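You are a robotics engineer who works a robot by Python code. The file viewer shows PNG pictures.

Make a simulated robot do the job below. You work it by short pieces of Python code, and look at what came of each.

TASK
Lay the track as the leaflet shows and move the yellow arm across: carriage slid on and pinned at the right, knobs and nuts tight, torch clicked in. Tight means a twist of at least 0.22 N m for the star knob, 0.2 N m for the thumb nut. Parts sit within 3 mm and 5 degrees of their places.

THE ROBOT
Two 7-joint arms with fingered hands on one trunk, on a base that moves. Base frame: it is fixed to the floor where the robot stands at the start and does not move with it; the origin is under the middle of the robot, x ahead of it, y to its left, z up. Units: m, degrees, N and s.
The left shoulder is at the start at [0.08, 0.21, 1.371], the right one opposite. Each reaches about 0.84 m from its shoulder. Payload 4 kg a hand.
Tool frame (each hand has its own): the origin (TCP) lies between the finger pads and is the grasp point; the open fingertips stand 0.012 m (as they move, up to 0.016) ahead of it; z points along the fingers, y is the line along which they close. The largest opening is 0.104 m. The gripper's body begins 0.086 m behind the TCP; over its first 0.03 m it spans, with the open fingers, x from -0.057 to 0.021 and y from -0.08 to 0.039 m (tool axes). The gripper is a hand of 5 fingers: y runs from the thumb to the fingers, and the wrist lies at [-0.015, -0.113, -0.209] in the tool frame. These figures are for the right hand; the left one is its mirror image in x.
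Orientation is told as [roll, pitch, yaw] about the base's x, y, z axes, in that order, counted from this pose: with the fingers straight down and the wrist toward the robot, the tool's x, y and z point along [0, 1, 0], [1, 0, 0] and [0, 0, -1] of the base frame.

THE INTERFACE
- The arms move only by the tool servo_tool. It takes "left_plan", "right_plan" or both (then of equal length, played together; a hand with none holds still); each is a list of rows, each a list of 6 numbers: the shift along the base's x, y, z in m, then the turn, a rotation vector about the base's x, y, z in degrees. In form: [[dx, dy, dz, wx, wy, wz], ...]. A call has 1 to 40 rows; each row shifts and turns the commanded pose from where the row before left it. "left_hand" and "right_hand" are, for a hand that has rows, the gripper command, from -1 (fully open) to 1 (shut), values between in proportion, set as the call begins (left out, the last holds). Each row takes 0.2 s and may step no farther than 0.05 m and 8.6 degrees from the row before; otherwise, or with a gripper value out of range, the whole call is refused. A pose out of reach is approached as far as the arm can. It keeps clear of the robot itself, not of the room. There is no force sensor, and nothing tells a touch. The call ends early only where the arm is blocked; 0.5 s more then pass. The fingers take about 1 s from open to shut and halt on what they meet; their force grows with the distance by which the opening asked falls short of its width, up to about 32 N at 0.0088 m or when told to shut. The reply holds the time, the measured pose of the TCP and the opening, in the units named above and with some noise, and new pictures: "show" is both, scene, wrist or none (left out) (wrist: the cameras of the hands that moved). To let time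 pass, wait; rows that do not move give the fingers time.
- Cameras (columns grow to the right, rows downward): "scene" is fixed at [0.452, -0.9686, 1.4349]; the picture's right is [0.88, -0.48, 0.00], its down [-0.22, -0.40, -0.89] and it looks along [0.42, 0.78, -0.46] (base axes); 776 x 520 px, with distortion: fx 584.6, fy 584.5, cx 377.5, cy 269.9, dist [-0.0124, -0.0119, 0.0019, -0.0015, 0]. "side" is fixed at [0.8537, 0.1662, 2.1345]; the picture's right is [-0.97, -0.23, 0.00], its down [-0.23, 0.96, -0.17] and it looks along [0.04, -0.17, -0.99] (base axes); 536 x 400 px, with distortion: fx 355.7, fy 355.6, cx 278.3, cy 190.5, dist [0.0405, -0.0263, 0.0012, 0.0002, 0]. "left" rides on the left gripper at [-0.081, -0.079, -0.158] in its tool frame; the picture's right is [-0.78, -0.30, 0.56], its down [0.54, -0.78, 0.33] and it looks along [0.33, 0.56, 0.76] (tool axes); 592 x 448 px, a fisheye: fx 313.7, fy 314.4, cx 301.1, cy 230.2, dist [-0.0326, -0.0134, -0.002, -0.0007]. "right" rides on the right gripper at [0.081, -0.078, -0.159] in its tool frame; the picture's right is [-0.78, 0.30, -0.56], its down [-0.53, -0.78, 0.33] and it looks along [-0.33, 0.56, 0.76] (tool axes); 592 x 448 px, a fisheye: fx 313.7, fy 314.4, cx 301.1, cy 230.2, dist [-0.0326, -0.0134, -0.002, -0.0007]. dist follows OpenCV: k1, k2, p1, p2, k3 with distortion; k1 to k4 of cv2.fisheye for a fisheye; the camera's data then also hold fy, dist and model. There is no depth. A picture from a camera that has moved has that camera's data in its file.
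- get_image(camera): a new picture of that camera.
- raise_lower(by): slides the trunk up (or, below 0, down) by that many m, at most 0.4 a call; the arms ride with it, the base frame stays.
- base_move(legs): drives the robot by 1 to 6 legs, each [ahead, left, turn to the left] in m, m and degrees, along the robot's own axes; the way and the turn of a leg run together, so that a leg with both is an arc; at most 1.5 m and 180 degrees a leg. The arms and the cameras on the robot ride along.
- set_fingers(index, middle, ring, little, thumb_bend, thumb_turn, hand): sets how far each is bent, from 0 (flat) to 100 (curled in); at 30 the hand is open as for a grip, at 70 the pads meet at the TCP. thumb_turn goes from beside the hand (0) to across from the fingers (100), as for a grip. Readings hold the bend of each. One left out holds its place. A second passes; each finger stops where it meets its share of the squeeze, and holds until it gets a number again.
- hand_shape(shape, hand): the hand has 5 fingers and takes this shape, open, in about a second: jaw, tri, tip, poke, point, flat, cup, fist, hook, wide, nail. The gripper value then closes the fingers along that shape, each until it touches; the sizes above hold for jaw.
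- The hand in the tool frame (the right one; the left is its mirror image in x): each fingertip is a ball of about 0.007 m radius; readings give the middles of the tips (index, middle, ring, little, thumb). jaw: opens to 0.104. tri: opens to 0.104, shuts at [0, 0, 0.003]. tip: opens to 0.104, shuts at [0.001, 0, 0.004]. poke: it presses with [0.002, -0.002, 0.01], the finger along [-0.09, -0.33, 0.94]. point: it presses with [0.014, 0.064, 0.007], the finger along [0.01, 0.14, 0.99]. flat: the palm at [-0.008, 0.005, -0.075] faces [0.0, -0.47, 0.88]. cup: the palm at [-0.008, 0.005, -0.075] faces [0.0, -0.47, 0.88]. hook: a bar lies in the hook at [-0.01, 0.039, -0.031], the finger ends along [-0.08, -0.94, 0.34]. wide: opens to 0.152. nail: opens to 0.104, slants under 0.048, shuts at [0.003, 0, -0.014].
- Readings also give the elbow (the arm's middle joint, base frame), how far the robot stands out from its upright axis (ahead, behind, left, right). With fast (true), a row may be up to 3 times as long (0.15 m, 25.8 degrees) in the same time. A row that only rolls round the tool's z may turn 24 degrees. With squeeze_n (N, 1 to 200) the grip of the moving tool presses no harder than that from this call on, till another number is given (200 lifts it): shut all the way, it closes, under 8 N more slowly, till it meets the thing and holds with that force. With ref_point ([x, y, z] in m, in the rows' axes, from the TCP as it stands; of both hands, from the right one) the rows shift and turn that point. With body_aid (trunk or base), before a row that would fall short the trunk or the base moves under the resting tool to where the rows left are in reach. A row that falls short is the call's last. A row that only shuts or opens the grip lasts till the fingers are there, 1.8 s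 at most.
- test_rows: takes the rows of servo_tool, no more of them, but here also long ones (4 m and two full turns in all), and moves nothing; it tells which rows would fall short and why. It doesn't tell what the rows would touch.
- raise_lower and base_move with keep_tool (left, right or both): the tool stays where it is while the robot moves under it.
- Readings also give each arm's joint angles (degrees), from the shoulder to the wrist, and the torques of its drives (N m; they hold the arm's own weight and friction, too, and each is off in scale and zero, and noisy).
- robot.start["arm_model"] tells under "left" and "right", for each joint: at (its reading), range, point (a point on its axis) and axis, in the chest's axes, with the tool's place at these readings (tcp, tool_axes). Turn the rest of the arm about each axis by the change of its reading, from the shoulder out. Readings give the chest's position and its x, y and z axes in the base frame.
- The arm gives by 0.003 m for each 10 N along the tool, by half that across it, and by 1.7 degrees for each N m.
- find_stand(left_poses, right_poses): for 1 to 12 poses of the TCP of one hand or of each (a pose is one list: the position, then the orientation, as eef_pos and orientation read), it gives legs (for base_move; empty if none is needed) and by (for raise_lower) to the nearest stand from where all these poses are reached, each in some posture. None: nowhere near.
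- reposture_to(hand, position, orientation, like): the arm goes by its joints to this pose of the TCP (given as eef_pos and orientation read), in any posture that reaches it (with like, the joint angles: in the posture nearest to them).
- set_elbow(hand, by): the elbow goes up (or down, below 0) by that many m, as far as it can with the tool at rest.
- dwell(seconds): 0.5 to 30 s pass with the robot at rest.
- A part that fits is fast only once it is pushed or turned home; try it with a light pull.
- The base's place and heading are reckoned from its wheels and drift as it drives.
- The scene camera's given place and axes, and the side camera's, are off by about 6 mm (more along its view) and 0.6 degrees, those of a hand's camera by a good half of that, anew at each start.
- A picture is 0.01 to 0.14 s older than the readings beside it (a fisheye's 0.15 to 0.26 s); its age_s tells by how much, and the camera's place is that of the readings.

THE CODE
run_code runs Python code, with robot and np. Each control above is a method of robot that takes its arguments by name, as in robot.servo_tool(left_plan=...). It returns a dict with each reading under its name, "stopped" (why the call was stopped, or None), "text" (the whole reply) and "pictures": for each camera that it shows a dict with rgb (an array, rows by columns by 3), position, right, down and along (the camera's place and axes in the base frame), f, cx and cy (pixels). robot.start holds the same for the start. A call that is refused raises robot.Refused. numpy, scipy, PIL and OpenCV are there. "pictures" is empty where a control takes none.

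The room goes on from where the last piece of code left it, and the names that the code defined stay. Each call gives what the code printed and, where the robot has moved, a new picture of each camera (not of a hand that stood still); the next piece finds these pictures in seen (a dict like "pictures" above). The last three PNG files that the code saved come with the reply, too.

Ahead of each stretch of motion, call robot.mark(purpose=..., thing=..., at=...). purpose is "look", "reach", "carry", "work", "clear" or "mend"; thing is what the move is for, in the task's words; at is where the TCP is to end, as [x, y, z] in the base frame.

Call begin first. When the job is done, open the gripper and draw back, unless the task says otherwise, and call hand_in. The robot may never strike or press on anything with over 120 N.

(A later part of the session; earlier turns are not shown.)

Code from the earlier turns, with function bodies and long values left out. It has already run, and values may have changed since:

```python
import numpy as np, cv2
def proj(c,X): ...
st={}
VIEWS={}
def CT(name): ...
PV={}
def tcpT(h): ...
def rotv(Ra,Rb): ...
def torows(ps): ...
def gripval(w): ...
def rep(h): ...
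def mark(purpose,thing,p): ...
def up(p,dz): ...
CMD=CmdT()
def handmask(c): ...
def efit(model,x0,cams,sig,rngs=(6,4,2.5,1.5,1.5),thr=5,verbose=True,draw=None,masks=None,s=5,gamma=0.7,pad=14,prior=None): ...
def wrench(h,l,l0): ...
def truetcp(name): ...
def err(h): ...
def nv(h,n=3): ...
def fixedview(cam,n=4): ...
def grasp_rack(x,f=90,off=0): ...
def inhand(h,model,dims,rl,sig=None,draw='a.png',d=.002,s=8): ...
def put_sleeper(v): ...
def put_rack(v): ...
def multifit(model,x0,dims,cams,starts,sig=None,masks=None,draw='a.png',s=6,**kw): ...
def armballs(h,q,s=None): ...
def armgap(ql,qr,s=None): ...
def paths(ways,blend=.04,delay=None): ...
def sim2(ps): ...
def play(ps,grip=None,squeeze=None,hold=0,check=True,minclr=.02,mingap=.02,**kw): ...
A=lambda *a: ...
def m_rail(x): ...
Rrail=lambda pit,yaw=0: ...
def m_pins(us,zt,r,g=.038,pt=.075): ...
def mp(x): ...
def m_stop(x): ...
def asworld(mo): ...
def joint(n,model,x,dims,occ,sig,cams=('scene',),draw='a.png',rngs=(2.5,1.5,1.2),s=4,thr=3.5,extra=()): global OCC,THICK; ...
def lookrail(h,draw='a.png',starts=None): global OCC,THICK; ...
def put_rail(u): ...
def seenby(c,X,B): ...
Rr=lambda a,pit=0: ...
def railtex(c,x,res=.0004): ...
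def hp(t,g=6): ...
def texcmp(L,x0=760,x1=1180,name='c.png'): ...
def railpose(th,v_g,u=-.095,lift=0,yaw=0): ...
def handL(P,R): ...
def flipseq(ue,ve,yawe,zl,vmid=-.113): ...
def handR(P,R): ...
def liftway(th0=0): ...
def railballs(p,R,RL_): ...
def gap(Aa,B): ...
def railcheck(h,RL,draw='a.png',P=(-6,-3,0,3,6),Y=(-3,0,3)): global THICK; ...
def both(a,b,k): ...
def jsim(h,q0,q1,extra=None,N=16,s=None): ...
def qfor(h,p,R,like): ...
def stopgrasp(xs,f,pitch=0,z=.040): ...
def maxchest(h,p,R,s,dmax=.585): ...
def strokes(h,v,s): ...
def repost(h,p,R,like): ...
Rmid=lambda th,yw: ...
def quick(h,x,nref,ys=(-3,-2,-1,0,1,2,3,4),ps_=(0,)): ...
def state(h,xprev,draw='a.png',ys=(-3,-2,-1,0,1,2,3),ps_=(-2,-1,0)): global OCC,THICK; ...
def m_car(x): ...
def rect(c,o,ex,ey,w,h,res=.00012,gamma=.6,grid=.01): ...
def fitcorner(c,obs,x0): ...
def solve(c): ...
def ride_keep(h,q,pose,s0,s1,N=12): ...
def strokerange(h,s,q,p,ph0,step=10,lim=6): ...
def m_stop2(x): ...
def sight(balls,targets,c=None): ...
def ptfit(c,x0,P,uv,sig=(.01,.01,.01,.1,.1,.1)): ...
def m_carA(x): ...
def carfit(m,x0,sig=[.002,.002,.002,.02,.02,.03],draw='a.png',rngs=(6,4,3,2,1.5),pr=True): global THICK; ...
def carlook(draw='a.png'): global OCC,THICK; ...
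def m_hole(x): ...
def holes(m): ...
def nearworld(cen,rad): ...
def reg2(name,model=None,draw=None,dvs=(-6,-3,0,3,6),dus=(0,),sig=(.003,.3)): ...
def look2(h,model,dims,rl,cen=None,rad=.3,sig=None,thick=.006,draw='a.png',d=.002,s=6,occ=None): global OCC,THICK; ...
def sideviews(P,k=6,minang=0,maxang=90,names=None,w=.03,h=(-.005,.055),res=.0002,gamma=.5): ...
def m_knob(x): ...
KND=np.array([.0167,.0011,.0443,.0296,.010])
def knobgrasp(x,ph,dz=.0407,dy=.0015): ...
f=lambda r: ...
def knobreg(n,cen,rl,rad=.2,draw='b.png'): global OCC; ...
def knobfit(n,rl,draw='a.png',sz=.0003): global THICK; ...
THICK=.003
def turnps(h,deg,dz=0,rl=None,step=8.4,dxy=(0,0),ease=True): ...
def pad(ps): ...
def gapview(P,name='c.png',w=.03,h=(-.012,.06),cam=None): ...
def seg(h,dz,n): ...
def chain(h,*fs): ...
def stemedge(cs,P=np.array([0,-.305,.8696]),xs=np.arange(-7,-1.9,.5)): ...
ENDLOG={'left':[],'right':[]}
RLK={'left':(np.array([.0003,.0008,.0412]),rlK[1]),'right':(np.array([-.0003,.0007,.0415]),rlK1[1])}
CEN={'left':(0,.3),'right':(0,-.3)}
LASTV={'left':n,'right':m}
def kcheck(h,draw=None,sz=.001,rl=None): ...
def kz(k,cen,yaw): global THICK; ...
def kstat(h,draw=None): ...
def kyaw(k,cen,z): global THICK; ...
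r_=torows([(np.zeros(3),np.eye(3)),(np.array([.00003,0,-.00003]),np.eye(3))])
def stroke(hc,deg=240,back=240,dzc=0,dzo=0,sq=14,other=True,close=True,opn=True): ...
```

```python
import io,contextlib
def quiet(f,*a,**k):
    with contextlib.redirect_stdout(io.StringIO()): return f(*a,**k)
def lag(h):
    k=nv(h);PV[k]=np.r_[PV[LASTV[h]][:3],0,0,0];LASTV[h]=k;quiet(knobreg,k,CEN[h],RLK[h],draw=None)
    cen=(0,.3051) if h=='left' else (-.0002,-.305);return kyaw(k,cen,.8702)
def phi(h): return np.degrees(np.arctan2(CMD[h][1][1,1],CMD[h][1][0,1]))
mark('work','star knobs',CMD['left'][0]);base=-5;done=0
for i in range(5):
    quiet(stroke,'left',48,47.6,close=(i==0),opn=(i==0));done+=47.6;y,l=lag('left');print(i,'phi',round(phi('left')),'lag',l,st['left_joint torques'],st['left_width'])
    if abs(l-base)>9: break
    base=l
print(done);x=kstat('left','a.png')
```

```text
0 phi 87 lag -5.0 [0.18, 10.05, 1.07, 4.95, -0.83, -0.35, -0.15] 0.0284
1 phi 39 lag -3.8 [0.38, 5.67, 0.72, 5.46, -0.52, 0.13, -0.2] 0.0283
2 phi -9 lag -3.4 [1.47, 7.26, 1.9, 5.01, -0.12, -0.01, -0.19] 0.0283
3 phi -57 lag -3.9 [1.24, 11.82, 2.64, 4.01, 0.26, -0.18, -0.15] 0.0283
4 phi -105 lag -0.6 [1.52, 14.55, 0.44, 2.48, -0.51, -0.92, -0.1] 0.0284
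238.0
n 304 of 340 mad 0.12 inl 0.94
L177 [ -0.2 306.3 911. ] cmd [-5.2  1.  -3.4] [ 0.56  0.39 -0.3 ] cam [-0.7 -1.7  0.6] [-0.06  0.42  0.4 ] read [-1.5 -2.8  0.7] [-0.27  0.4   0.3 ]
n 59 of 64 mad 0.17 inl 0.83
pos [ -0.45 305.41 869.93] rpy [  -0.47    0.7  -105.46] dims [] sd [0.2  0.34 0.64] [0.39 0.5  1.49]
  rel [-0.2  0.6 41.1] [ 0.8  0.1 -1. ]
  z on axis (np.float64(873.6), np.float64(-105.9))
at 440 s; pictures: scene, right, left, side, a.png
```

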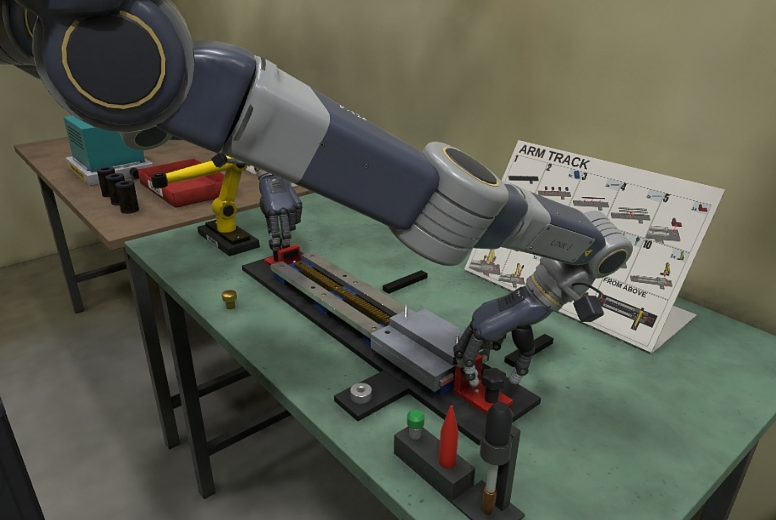

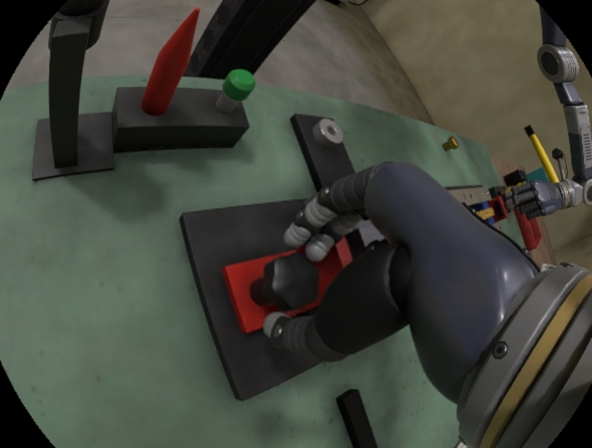

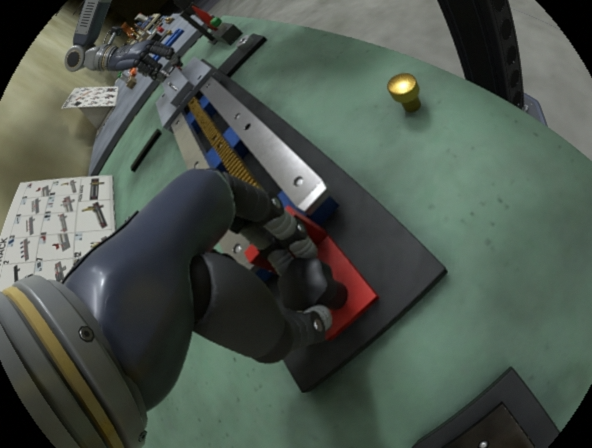

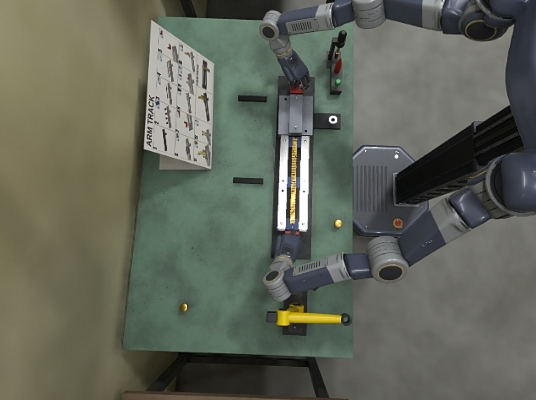

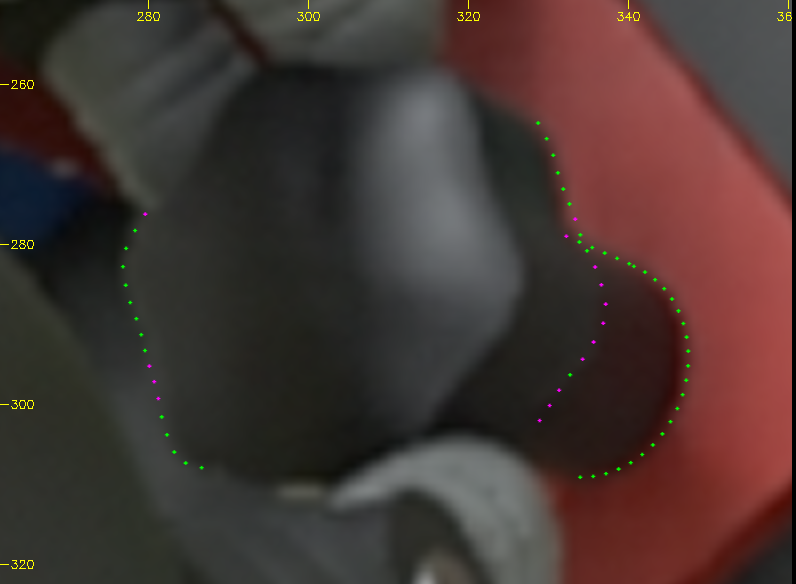

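```python
def kz(k,cen,yaw,z0=.870):
    global THICK
    THICK=.003
    x,sd=efit(m_knob,np.r_[cen,z0,0,0,np.radians(yaw),KND],[CT(k)],[0,0,.003,0,0,.1]+[0]*5,rngs=(2,1.5,1.2),thr=3,masks=[handmask(CT(k))],verbose=False);return round(x[2]*1000,2),round(np.degrees(x[5]),1)
print(kz('L177',(0,.3051),-106),stemedge(fixedview('scene',8)))
y,base=lag('right');print('start lag',base);done=0
mark('work','star knobs',CMD['right'][0])
for i in range(5):
    quiet(stroke,'right',47.6,48,dzc=-.0012,close=(i==0),opn=(i==0));done+=48;y,l=lag('right');print(i,'phi',round(phi('right')),'lag',l,st['right_joint torques'],st['right_width'])
    if abs((l-base+30)%60-30)>9: break
    base=l
print(done);x=kstat('right','b.png')
```

```text
(np.float64(869.22), np.float64(-105.2)) (np.float64(0.82), np.float64(0.13))
start lag 15.6
0 phi 89 lag 12.0 [-0.84, 12.12, 2.22, 3.32, 0.77, -0.74, 0.22] 0.0281
1 phi 42 lag 15.6 [-0.85, 9.56, 3.04, 5.11, 0.68, 0.34, 0.1] 0.028
2 phi -6 lag 13.2 [-0.93, 5.6, 1.66, 5.94, -0.02, 0.51, 0.1] 0.0281
3 phi -53 lag 16.1 [-2.26, 8.05, 0.77, 5.46, -0.27, 0.21, 0.08] 0.0286
4 phi -101 lag 16.8 [-1.14, 11.3, 1.08, 3.9, -0.27, -1.08, -0.11] 0.0282
240
n 331 of 386 mad 0.29 inl 0.76
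R184 [   0.4 -303.3  910.5] cmd [ 0.9 -1.2  0.5] [0.08 0.21 0.52] cam [ 0.4 -2.2  1.5] [-0.31  0.16  0.2 ] read [-1.  -2.2  0.2] [-0.41  0.17  0.12]
n 53 of 67 mad 0.22 inl 0.81
pos [   0.6  -304.95  869.26] rpy [  -1.73    0.51 -157.69] dims [] sd [0.32 0.24 0.71] [0.51 0.52 2.11]
  rel [ 0.7  1.9 41.2] [ 0.6  0.3 -3.3]
  z on axis (np.float64(868.57), np.float64(-150.2))
at 452 s; pictures: scene, right, left, side, b.png
```

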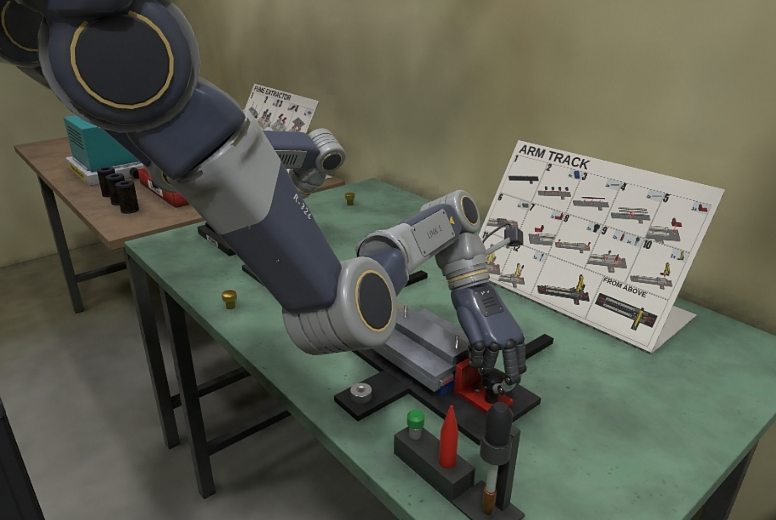

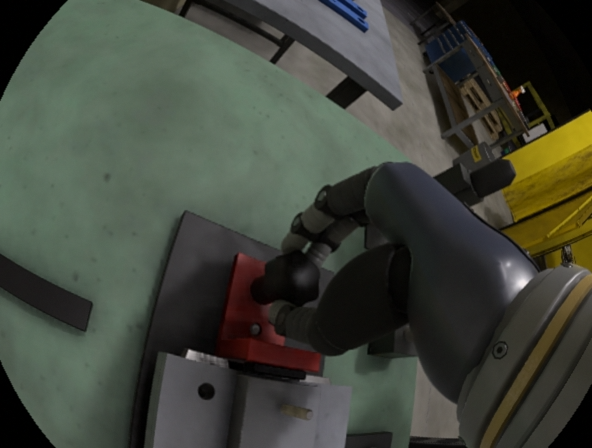

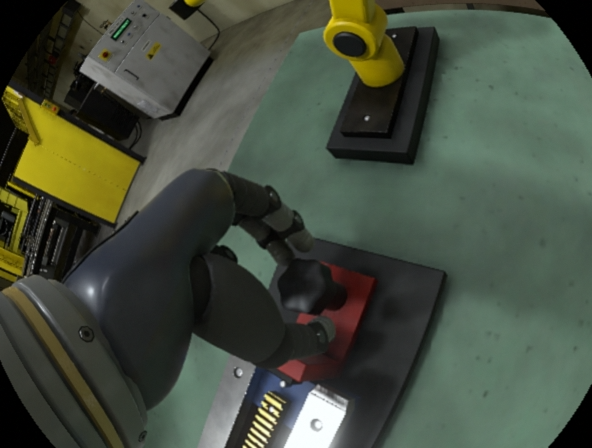

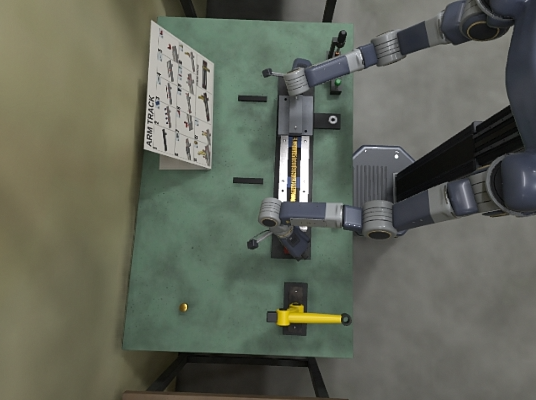

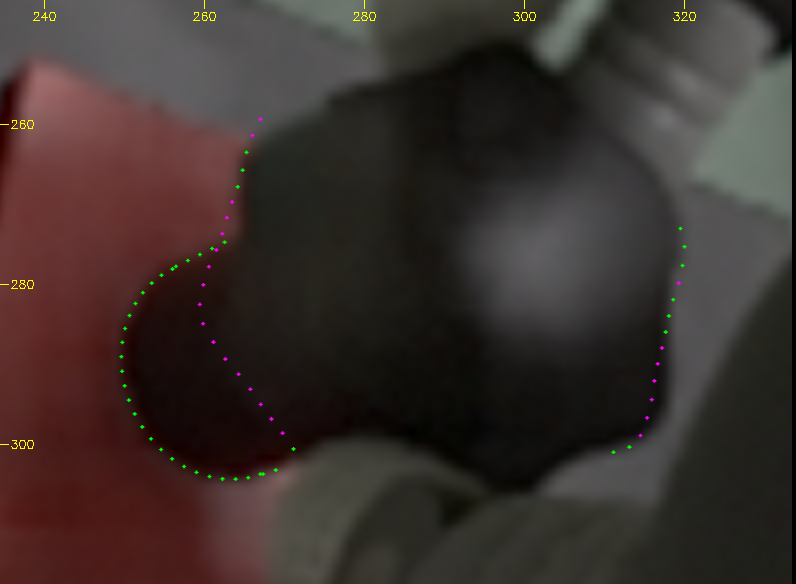

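```python
y,base=lag('left');print('start lag',base,y);doneR=0
mark('work','star knobs',CMD['left'][0])
for i in range(8):
    quiet(stroke,'left',30,29.75,dzc=-.0008,close=(i==0),opn=(i==0));doneR+=29.75;y,l=lag('left');print(i,'phi',round(phi('left')),'knob',y,'lag',l,st['left_joint torques'],st['left_width'],np.degrees(rotv(CMD['left'][1],tcpT('left')[1])).round(2))
    if abs((l-base+30)%60-30)>9: break
    base=l
print(doneR);x=kstat('left','a.png')
```

```text
start lag -3.3 12.7
0 phi 105 knob 42.4 lag -3.5 [-0.35, 9.67, 1.0, 4.02, -0.35, -0.74, -0.21] 0.0277 [0.36 0.2  0.3 ]
1 phi 75 knob 14.0 lag -1.6 [0.31, 7.86, 0.98, 4.72, -0.67, -0.64, -0.32] 0.0278 [0.32 0.02 0.6 ]
2 phi 45 knob 58.0 lag 11.9 [-1.03, 6.36, 0.19, 6.24, -0.14, 1.07, -0.17] 0.0272 [ 0.36 -0.07  1.  ]
89.25
n 360 of 441 mad 0.25 inl 0.82
L189 [ -2.  306.8 911.1] cmd [-3.7 -1.1 -4.3] [ 0.08  0.04 -0.88] cam [-0.3 -1.8  0.5] [ 0.36 -0.08  0.21] read [-0.9 -2.1  0.7] [ 0.44 -0.03  0.12]
n 57 of 71 mad 0.34 inl 0.75
pos [  0.   305.27 869.22] rpy [-1.49  0.03 48.49] dims [] sd [0.15 0.38 0.71] [0.42 0.69 2.1 ]
  rel [-2.2  0.3 41.9] [-0.4 -0.3 -4.4]
  z on axis (np.float64(869.96), np.float64(53.9))
at 459 s; pictures: scene, right, left, side, a.png
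```

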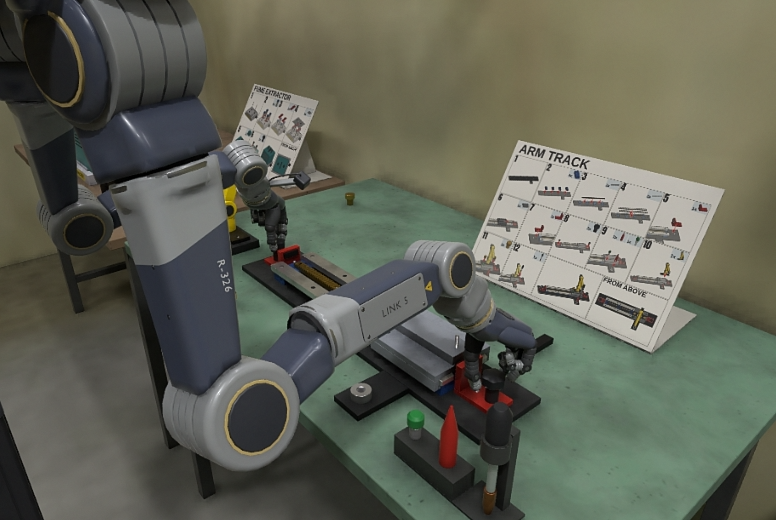

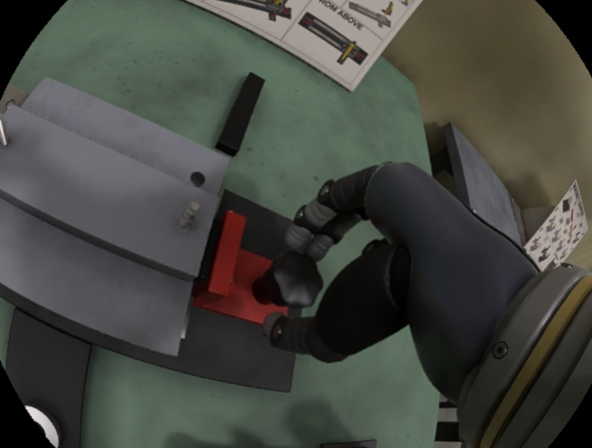

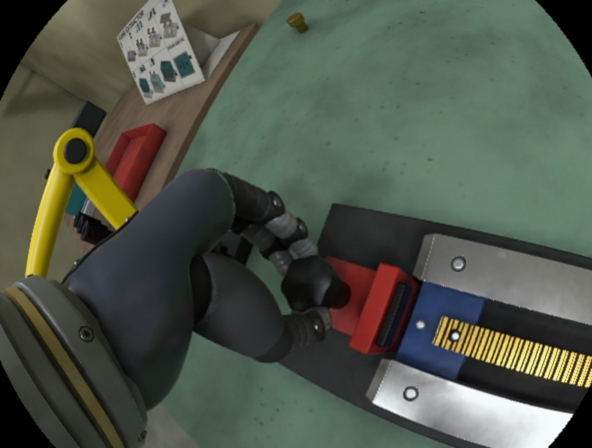

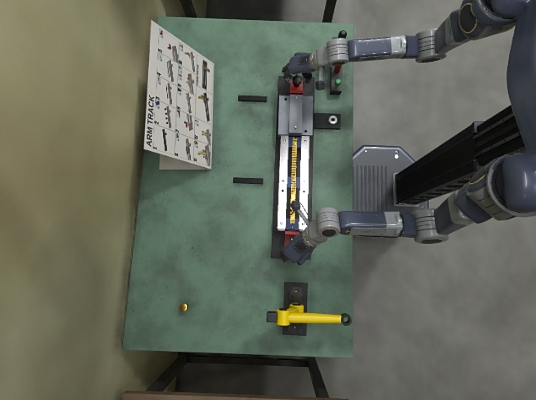

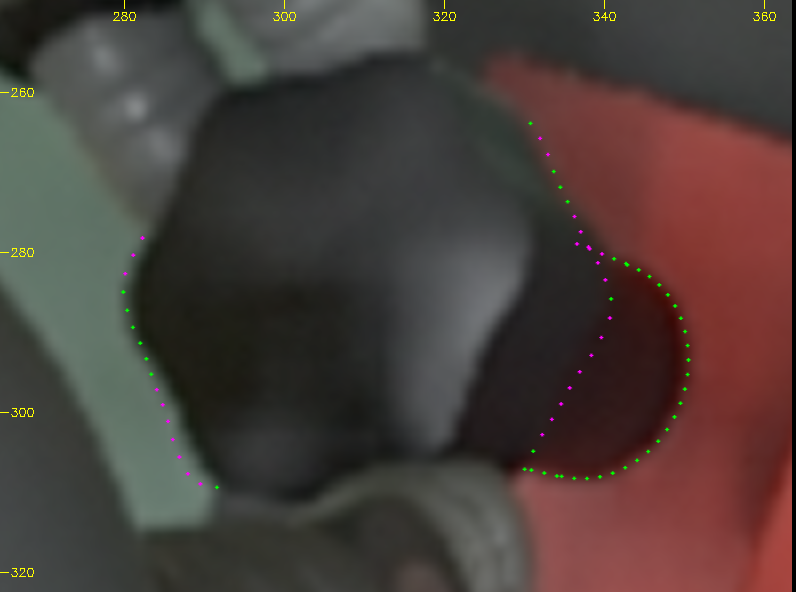

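```python
import inspect
for h in ('left','right'):
    print(h,round(phi(h),1),np.round(CMD[h][0],4),st[h+'_joint angles'],st[h+'_joint torques'])
    rep(h)
print([k for k in st.keys()])
print(RLK, CEN)
print({h:len(ENDLOG[h]) for h in ENDLOG})
for h in ('left','right'):
  for l in ENDLOG[h][-4:]:
    print(h,l[h+'_orientation'] if h+'_orientation' in l else None,l[h+'_joint torques'])
```

```text
left 45.2 [-0.0057  0.3056  0.9068] [48.5, 14.8, -47.8, 82.1, -16.8, -66.2, 50.3] [-1.03, 6.36, 0.19, 6.24, -0.14, 1.07, -0.17]
left t 459.1 p [ -2.9 304.7 911.8] err mm [ 2.7 -1.   5. ] deg [ 0.36 -0.07  1.  ] w 0.0272 elbow [-0.39  0.23  1.09] q [48.5, 14.8, -47.8, 82.1, -16.8, -66.2, 50.3] cz 1.3833
right -11.8 [ 0.0003 -0.3046  0.9109] [70.8, 18.6, -78.7, 87.0, 3.7, -56.3, 23.6] [-0.82, 6.53, 1.84, 5.48, -0.41, 0.78, 0.09]
right t 459.1 p [   0.3 -305.3  910.6] err mm [ 0.  -0.7 -0.3] deg [-0.11 -0.26 -0.05] w 0.0427 elbow [-0.41 -0.34  1.1 ] q [70.8, 18.6, -78.7, 87.0, 3.7, -56.3, 23.6] cz 1.3833
['stopped', 't', 'left_eef_pos', 'left_orientation', 'left_width', 'left_shape', 'left_bend', 'left_fingertips', 'left_joint angles', 'left_joint torques', 'left_elbow', 'right_eef_pos', 'right_orientation', 'right_width', 'right_shape', 'right_bend', 'right_fingertips', 'right_joint angles', 'right_joint torques', 'right_elbow', 'trunk travel left (down, up)', 'robot x, y, heading', 'stands out', 'chest position', 'chest axes', 'arm_model', "left joints allow a turn about the tool's z of", "right joints allow a turn about the tool's z of"]
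{'left': (array([0.0003, 0.0008, 0.0412]), array([[-0.0338,  0.9993,  0.0134],
       [ 0.9994,  0.0337,  0.0071],
       [ 0.0066,  0.0136, -0.9999]])), 'right': (array([-0.0003,  0.0007,  0.0415]), array([[-0.8611,  0.5083,  0.0074],
       [ 0.5084,  0.861 ,  0.0138],
       [ 0.0006,  0.0157, -0.9999]]))} {'left': (0, 0.3), 'right': (0, -0.3)}
{'left': 12, 'right': 9}
left [-0.1, -0.8, -94.3] [1.52, 14.55, 0.44, 2.48, -0.51, -0.92, -0.1]
left [-0.2, -0.4, 115.4] [-0.35, 9.67, 1.0, 4.02, -0.35, -0.74, -0.21]
left [-0.2, -0.3, 85.7] [0.31, 7.86, 0.98, 4.72, -0.67, -0.64, -0.32]
left [-0.1, -0.3, 56.1] [-1.03, 6.36, 0.19, 6.24, -0.14, 1.07, -0.17]
right [-0.4, -0.3, 51.3] [-0.85, 9.56, 3.04, 5.11, 0.68, 0.34, 0.1]
right [-0.4, 0.0, 3.8] [-0.93, 5.6, 1.66, 5.94, -0.02, 0.51, 0.1]
right [-0.2, -0.3, -43.9] [-2.26, 8.05, 0.77, 5.46, -0.27, 0.21, 0.08]
right [-0.4, -0.1, -91.5] [-1.14, 11.3, 1.08, 3.9, -0.27, -1.08, -0.11]
at 459 s; pictures: none, as the robot has not moved
```

```python
mark('work','star knobs',CMD['left'][0])
L0=dict(st)
ps={'left':chain('left',lambda:seg('left',0,2),lambda:turnps('left',-16,0,RLK['left'],step=3.)),'right':turnps('right',58,0,RLK['right'])}
play(pad(ps),grip={'left':1},squeeze=20,hold=2,check=False);ENDLOG['left'].append(dict(st))
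print(st['left_joint torques'],np.round(np.array(st['left_fingertips'])[[0,1,4]]*1000,1).tolist())
print(lag('left'),phi('left'),phi('right'))
```

```text
left t 461.5 p [ -2.9 304.7 911.8] err mm [ 2.9 -1.1  5. ] deg [ 0.24 -0.21  1.5 ] w 0.0252 elbow [-0.41  0.23  1.09] q [57.0, 12.9, -50.3, 84.0, -6.5, -58.3, 28.0] cz 1.3837
right t 461.5 p [  -0.8 -306.9  911.2] err mm [-1.  -1.6  0.3] deg [0.29 0.05 0.04] w 0.0427 elbow [-0.37 -0.44  1.16] q [67.7, 43.2, -85.9, 71.0, 72.7, -52.4, -52.4] cz 1.3837
[-0.99, 5.1, -0.24, 6.5, 0.41, 1.03, -0.35] [[-8.8, 21.0, 4.2], [9.0, 19.2, 4.2], [-1.8, -22.1, 3.5]]
(np.float64(46.4), np.float64(15.9)) 29.19531310995692 46.249741189882684
at 461 s; pictures: scene, right, left, side
```

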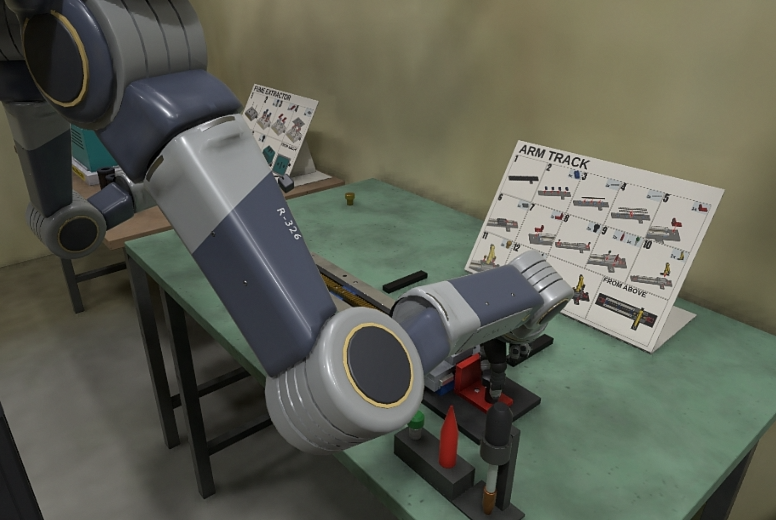

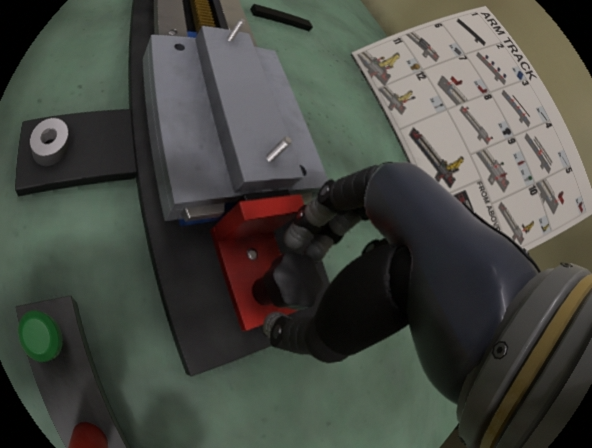

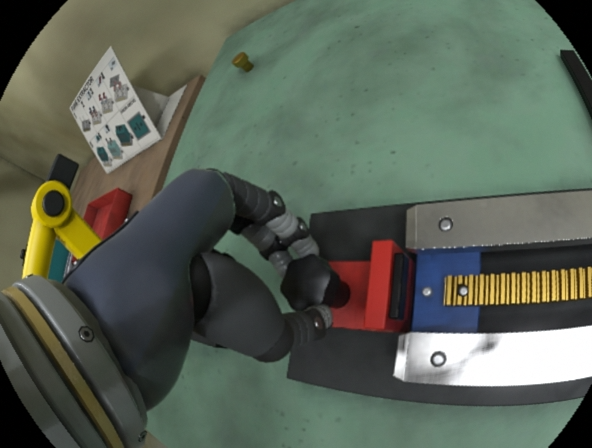

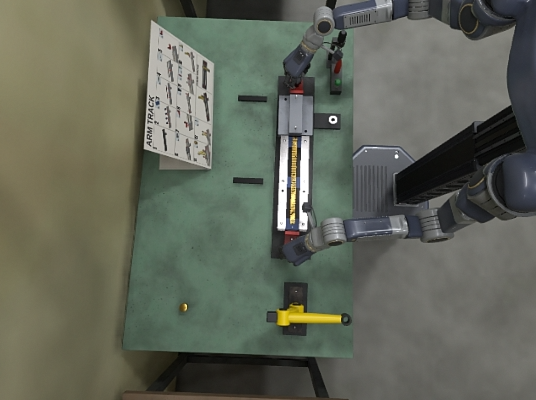

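```python
L1=dict(st)
mark('work','star knobs',CMD['right'][0])
ps={'right':chain('right',lambda:seg('right',0,4),lambda:turnps('right',-60,0,RLK['right'])),'left':seg('left',0,3)}
play(pad(ps),grip={'right':1,'left':gripval(.043)},squeeze=14,hold=2,check=False);ENDLOG['right'].append(dict(st))
print(st['left_joint torques'],st['right_joint torques'])
print('left wrench loaded vs free',[np.round(x,2) for x in wrench('left',L1,st)[:2]])
print(lag('left'),lag('right'),phi('right'))
```

```text
right t 466.0 p [  -1.6 -305.6  910.5] err mm [-1.9 -1.  -0.4] deg [-0.19 -0.54  0.05] w 0.0283 elbow [-0.41 -0.35  1.1 ] q [71.1, 19.0, -80.1, 87.2, 2.1, -56.7, 27.3] cz 1.383
left t 466.0 p [ -2.9 303.3 911.1] err mm [ 3.  -2.4  4.3] deg [ 0.19 -0.13  0.6 ] w 0.0433 elbow [-0.41  0.23  1.09] q [57.1, 13.0, -50.5, 84.2, -5.7, -58.2, 26.9] cz 1.383
[-0.03, 6.58, 0.9, 5.33, -0.36, 0.73, -0.04] [0.2, 7.39, 2.4, 5.55, -0.79, 0.37, 0.04]
left wrench loaded vs free [array([ 7.16,  2.44, -2.22]), array([0.31, 1.4 , 0.98])]
(np.float64(47.0), np.float64(17.5)) (np.float64(38.3), np.float64(-7.8)) -13.750258810117312
at 466 s; pictures: scene, right, left, side
```

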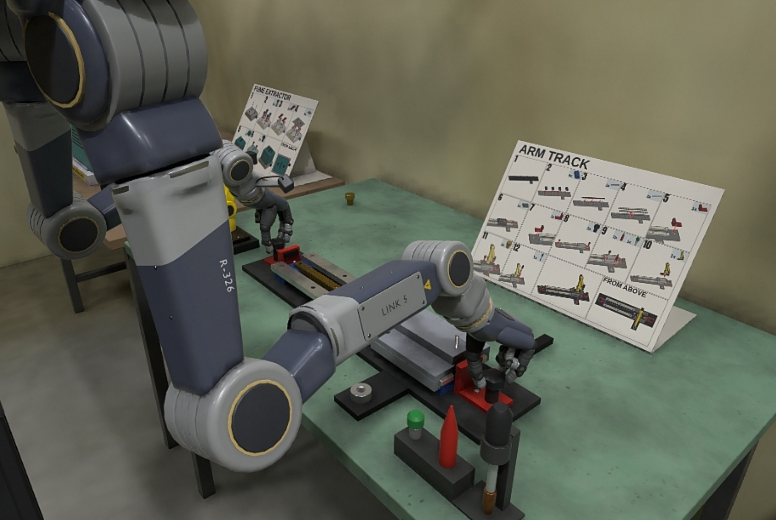

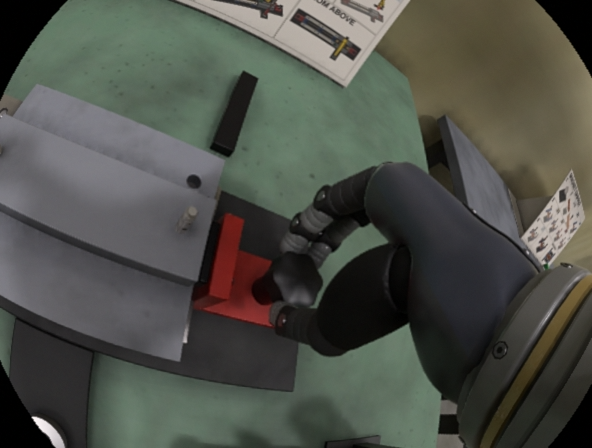

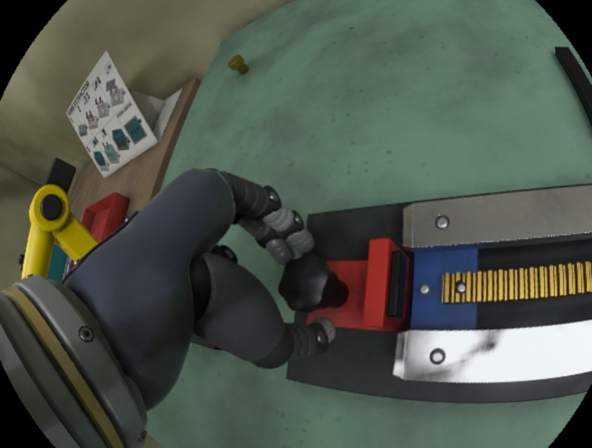

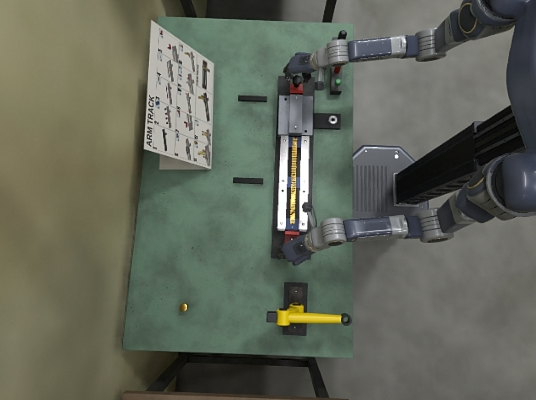

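```python
ps={'right':turnps('right',-40,0,RLK['right'])}
play(pad(ps),hold=2,check=False);ENDLOG['right'].append(dict(st))
print(st['right_joint torques'],np.round(np.array(st['right_fingertips'])[[0,1,4]]*1000,1).tolist())
print(lag('right'),phi('right'))
```

```text
right t 468.2 p [  -1.3 -305.6  910.3] err mm [-2.  -1.3 -0.6] deg [-0.22 -0.34  0.45] w 0.0285 elbow [-0.36 -0.34  1.11] q [43.8, 22.4, -66.1, 80.2, -15.8, -80.4, 77.1] cz 1.3834
[-0.81, 8.95, 1.71, 5.72, -0.88, 0.2, 0.2] [[9.4, 21.1, 3.6], [-10.0, 20.9, 2.2], [1.9, -22.3, 2.9]]
(np.float64(16.0), np.float64(9.2)) -53.75025881011731
at 468 s; pictures: scene, right, side
```

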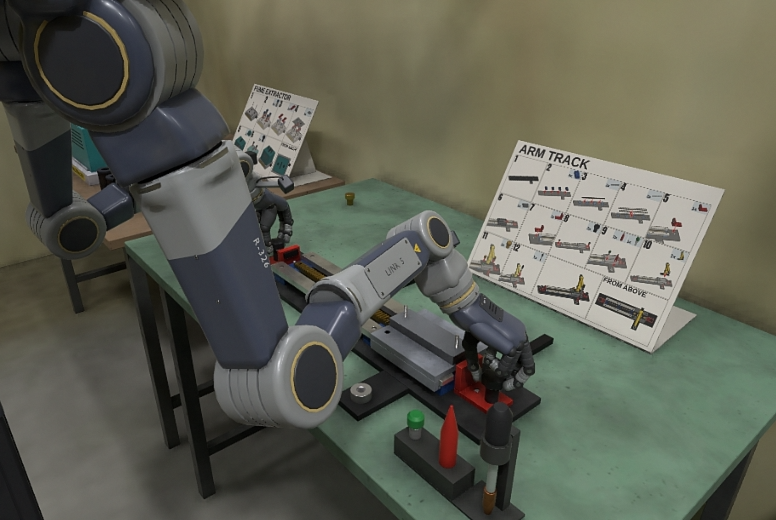

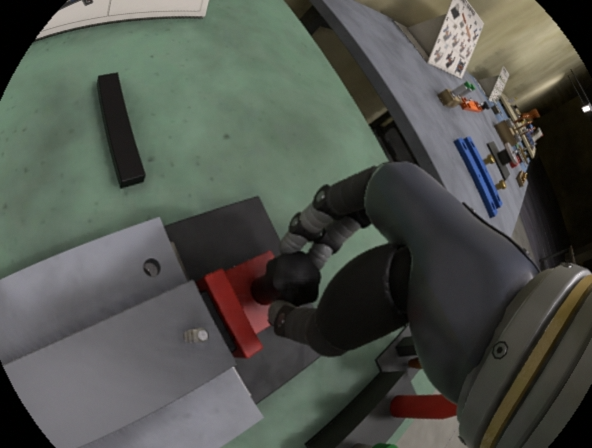

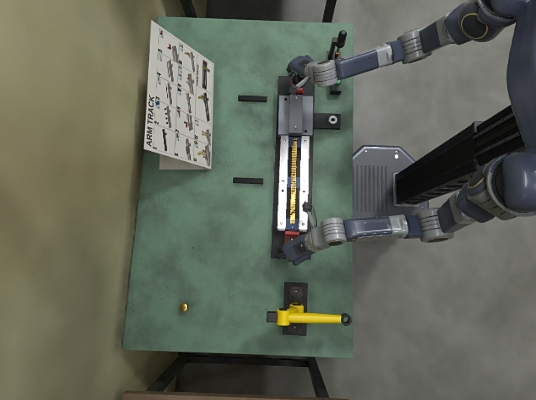

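```python
ps={'right':chain('right',lambda:seg('right',0,2),lambda:turnps('right',-24,0,RLK['right'],step=4.))}
play(pad(ps),grip={'right':1},squeeze=20,hold=2,check=False);ENDLOG['right'].append(dict(st))
print(st['right_joint torques'],np.round(np.array(st['right_fingertips'])[[0,1,4]]*1000,1).tolist())
print(lag('right'),phi('right'))
```

```text
right t 470.7 p [   2.3 -305.1  909.2] err mm [ 1.2 -0.8 -1.7] deg [-0.51 -0.36  0.95] w 0.0268 elbow [-0.31 -0.33  1.12] q [27.8, 28.8, -56.1, 70.2, -13.0, -94.4, 100.0] cz 1.3837
[0.67, 9.8, 1.97, 3.92, -0.96, -1.65, 0.21] [[9.6, 18.4, 3.2], [-8.8, 22.7, 2.6], [-4.1, -21.1, 2.4]]
(np.float64(4.8), np.float64(21.8)) -77.75025881011732
at 471 s; pictures: scene, right, side
```

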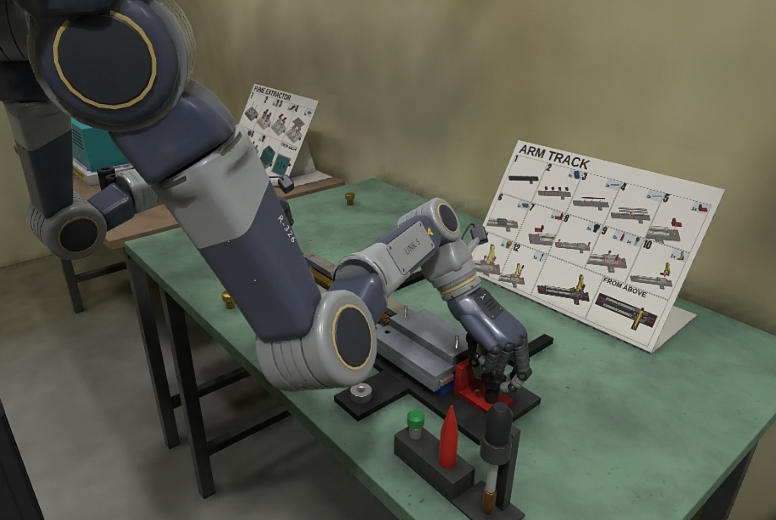

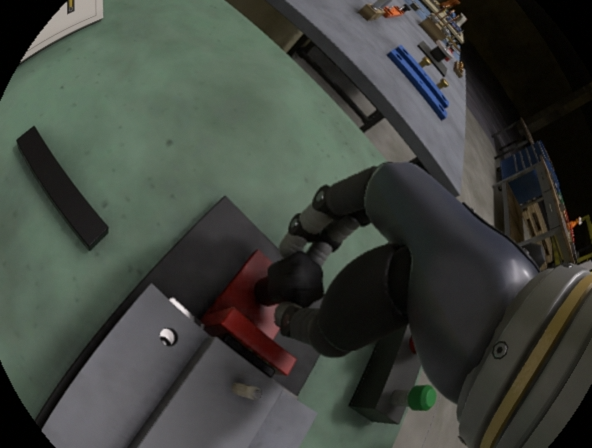

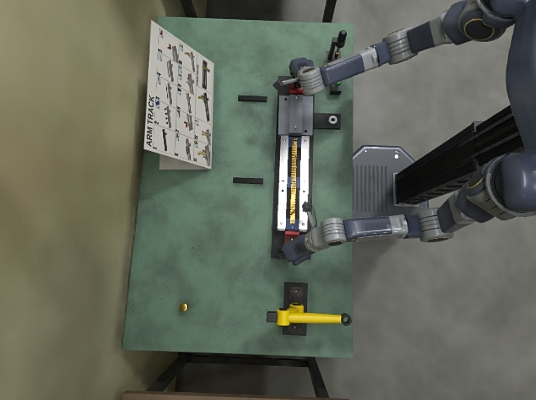

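```python
import glob
print(sorted(glob.glob('*.png'))[:80])
print(len(VIEWS),list(VIEWS)[-10:])
```

```text
['a.png', 'b.png', 'c.png', 'r.png']
198 ['L185', 'L186', 'L187', 'L188', 'L189', 'L190', 'L191', 'R192', 'R193', 'R194']
at 471 s; pictures: none, as the robot has not moved
```

```python
from PIL import Image
import cv2
c=CT('R194');print(c.keys())
ims=[robot.get_image(camera='scene')['pictures']['scene']['rgb'].astype(float) for i in range(6)]
im=np.mean(ims,0).astype(np.uint8)
Image.fromarray(im[135:360,460:730]).resize((1350,1125),Image.LANCZOS).save('a.png')
# rank stored views by how big the leaflet centre appears
P=np.array([[.33,-.17,.93],[.33,-.05,.93],[.33,-.30,.93]])
sc=[]
for n in VIEWS:
    try:
        c=CT(n);uv=proj(c,P)
        if (uv[:,0]>20).all() and (uv[:,0]<570).all() and (uv[:,1]>20).all() and (uv[:,1]<430).all():
            sc.append((np.linalg.norm(uv[1]-uv[2]),n,np.round(uv[0])))
    except Exception as e: pass
sc.sort(key=lambda t:-t[0]);print(sc[:12])
```

```text
dict_keys(['position', 'right', 'down', 'along', 'f', 'cx', 'cy', 'fy', 'dist', 'model', 'age_s', 'rgb', 'cam', 'stand', 'tcp', 'ori', 'tips', 'cmd'])
[(np.float64(336.0569728134936), 'R55', array([301., 123.])), (np.float64(327.29031204978844), 'R58', array([293., 133.])), (np.float64(327.21770756938), 'R57', array([293., 133.])), (np.float64(165.97233796188084), 'R112', array([510., 317.])), (np.float64(165.67404534248055), 'R113', array([510., 317.])), (np.float64(163.94120216576422), 'R111', array([500., 315.])), (np.float64(163.90107076226204), 'R109', array([502., 325.])), (np.float64(162.37574758865898), 'L28', array([ 72., 321.])), (np.float64(161.84453026651505), 'R180', array([436., 110.])), (np.float64(160.28010770004198), 'L26', array([ 91., 325.])), (np.float64(159.393899381045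), 'L27', array([ 89., 325.])), (np.float64(156.6434029893294), 'R91', array([449., 235.]))]
at 471 s; pictures: a.png
```

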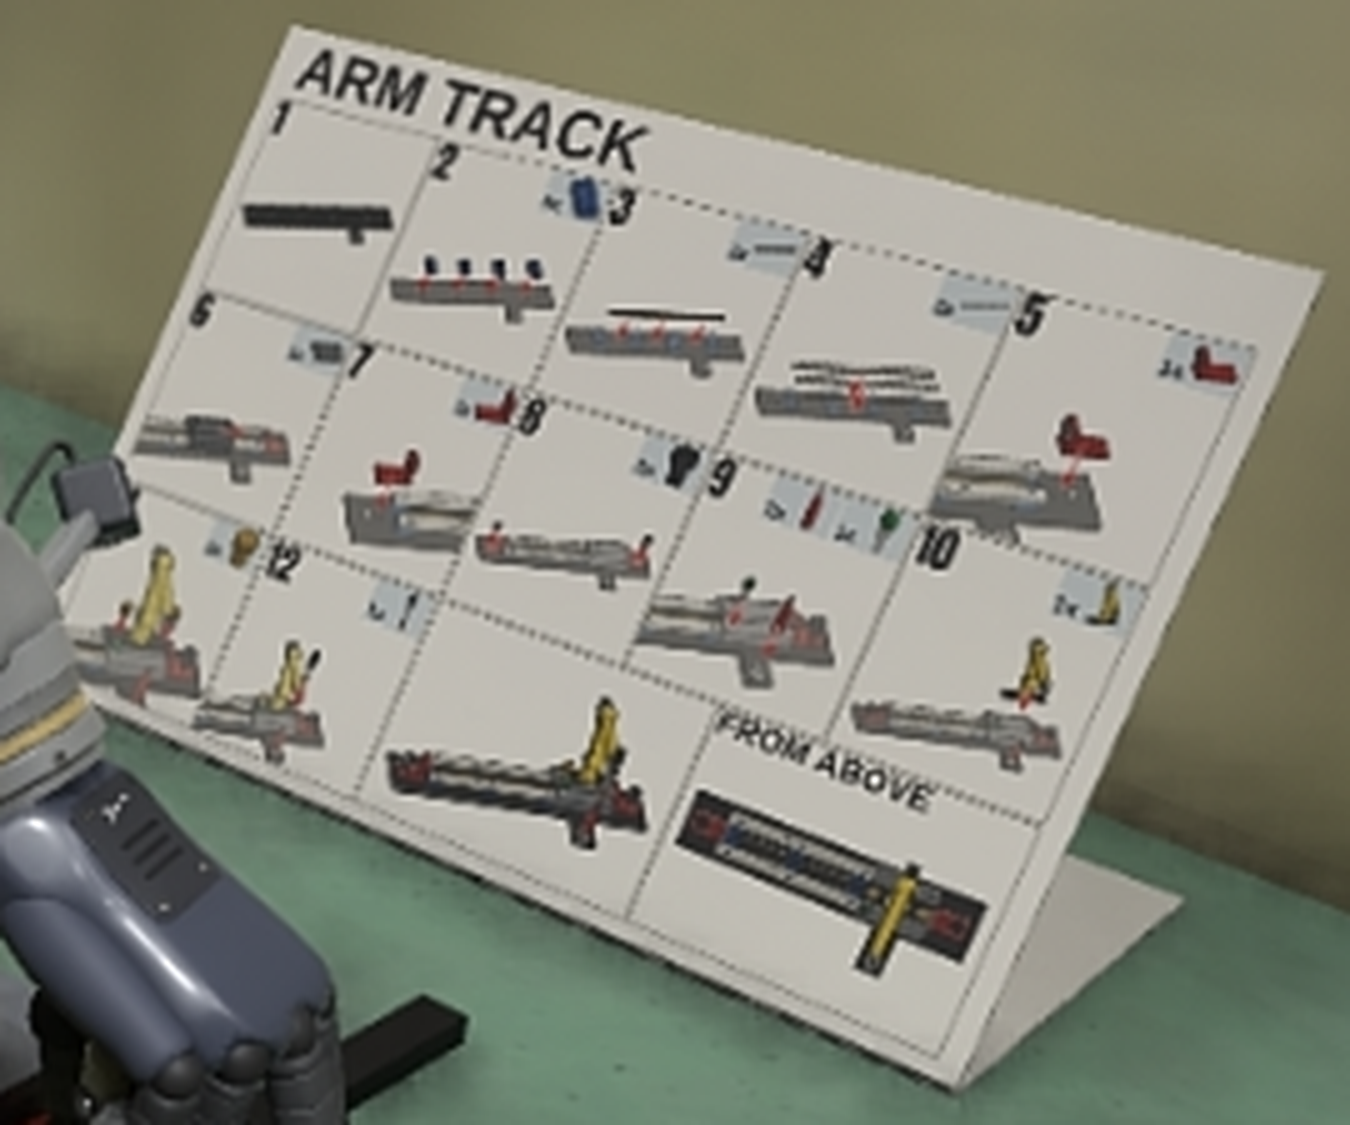

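```python
c=CT('R55');im=np.array(c['rgb']).astype(np.uint8);print(im.shape)
Image.fromarray(im).resize((1480,1120),Image.LANCZOS).save('a.png')
```

```text
(448, 592, 3)
at 471 s; pictures: a.png
```

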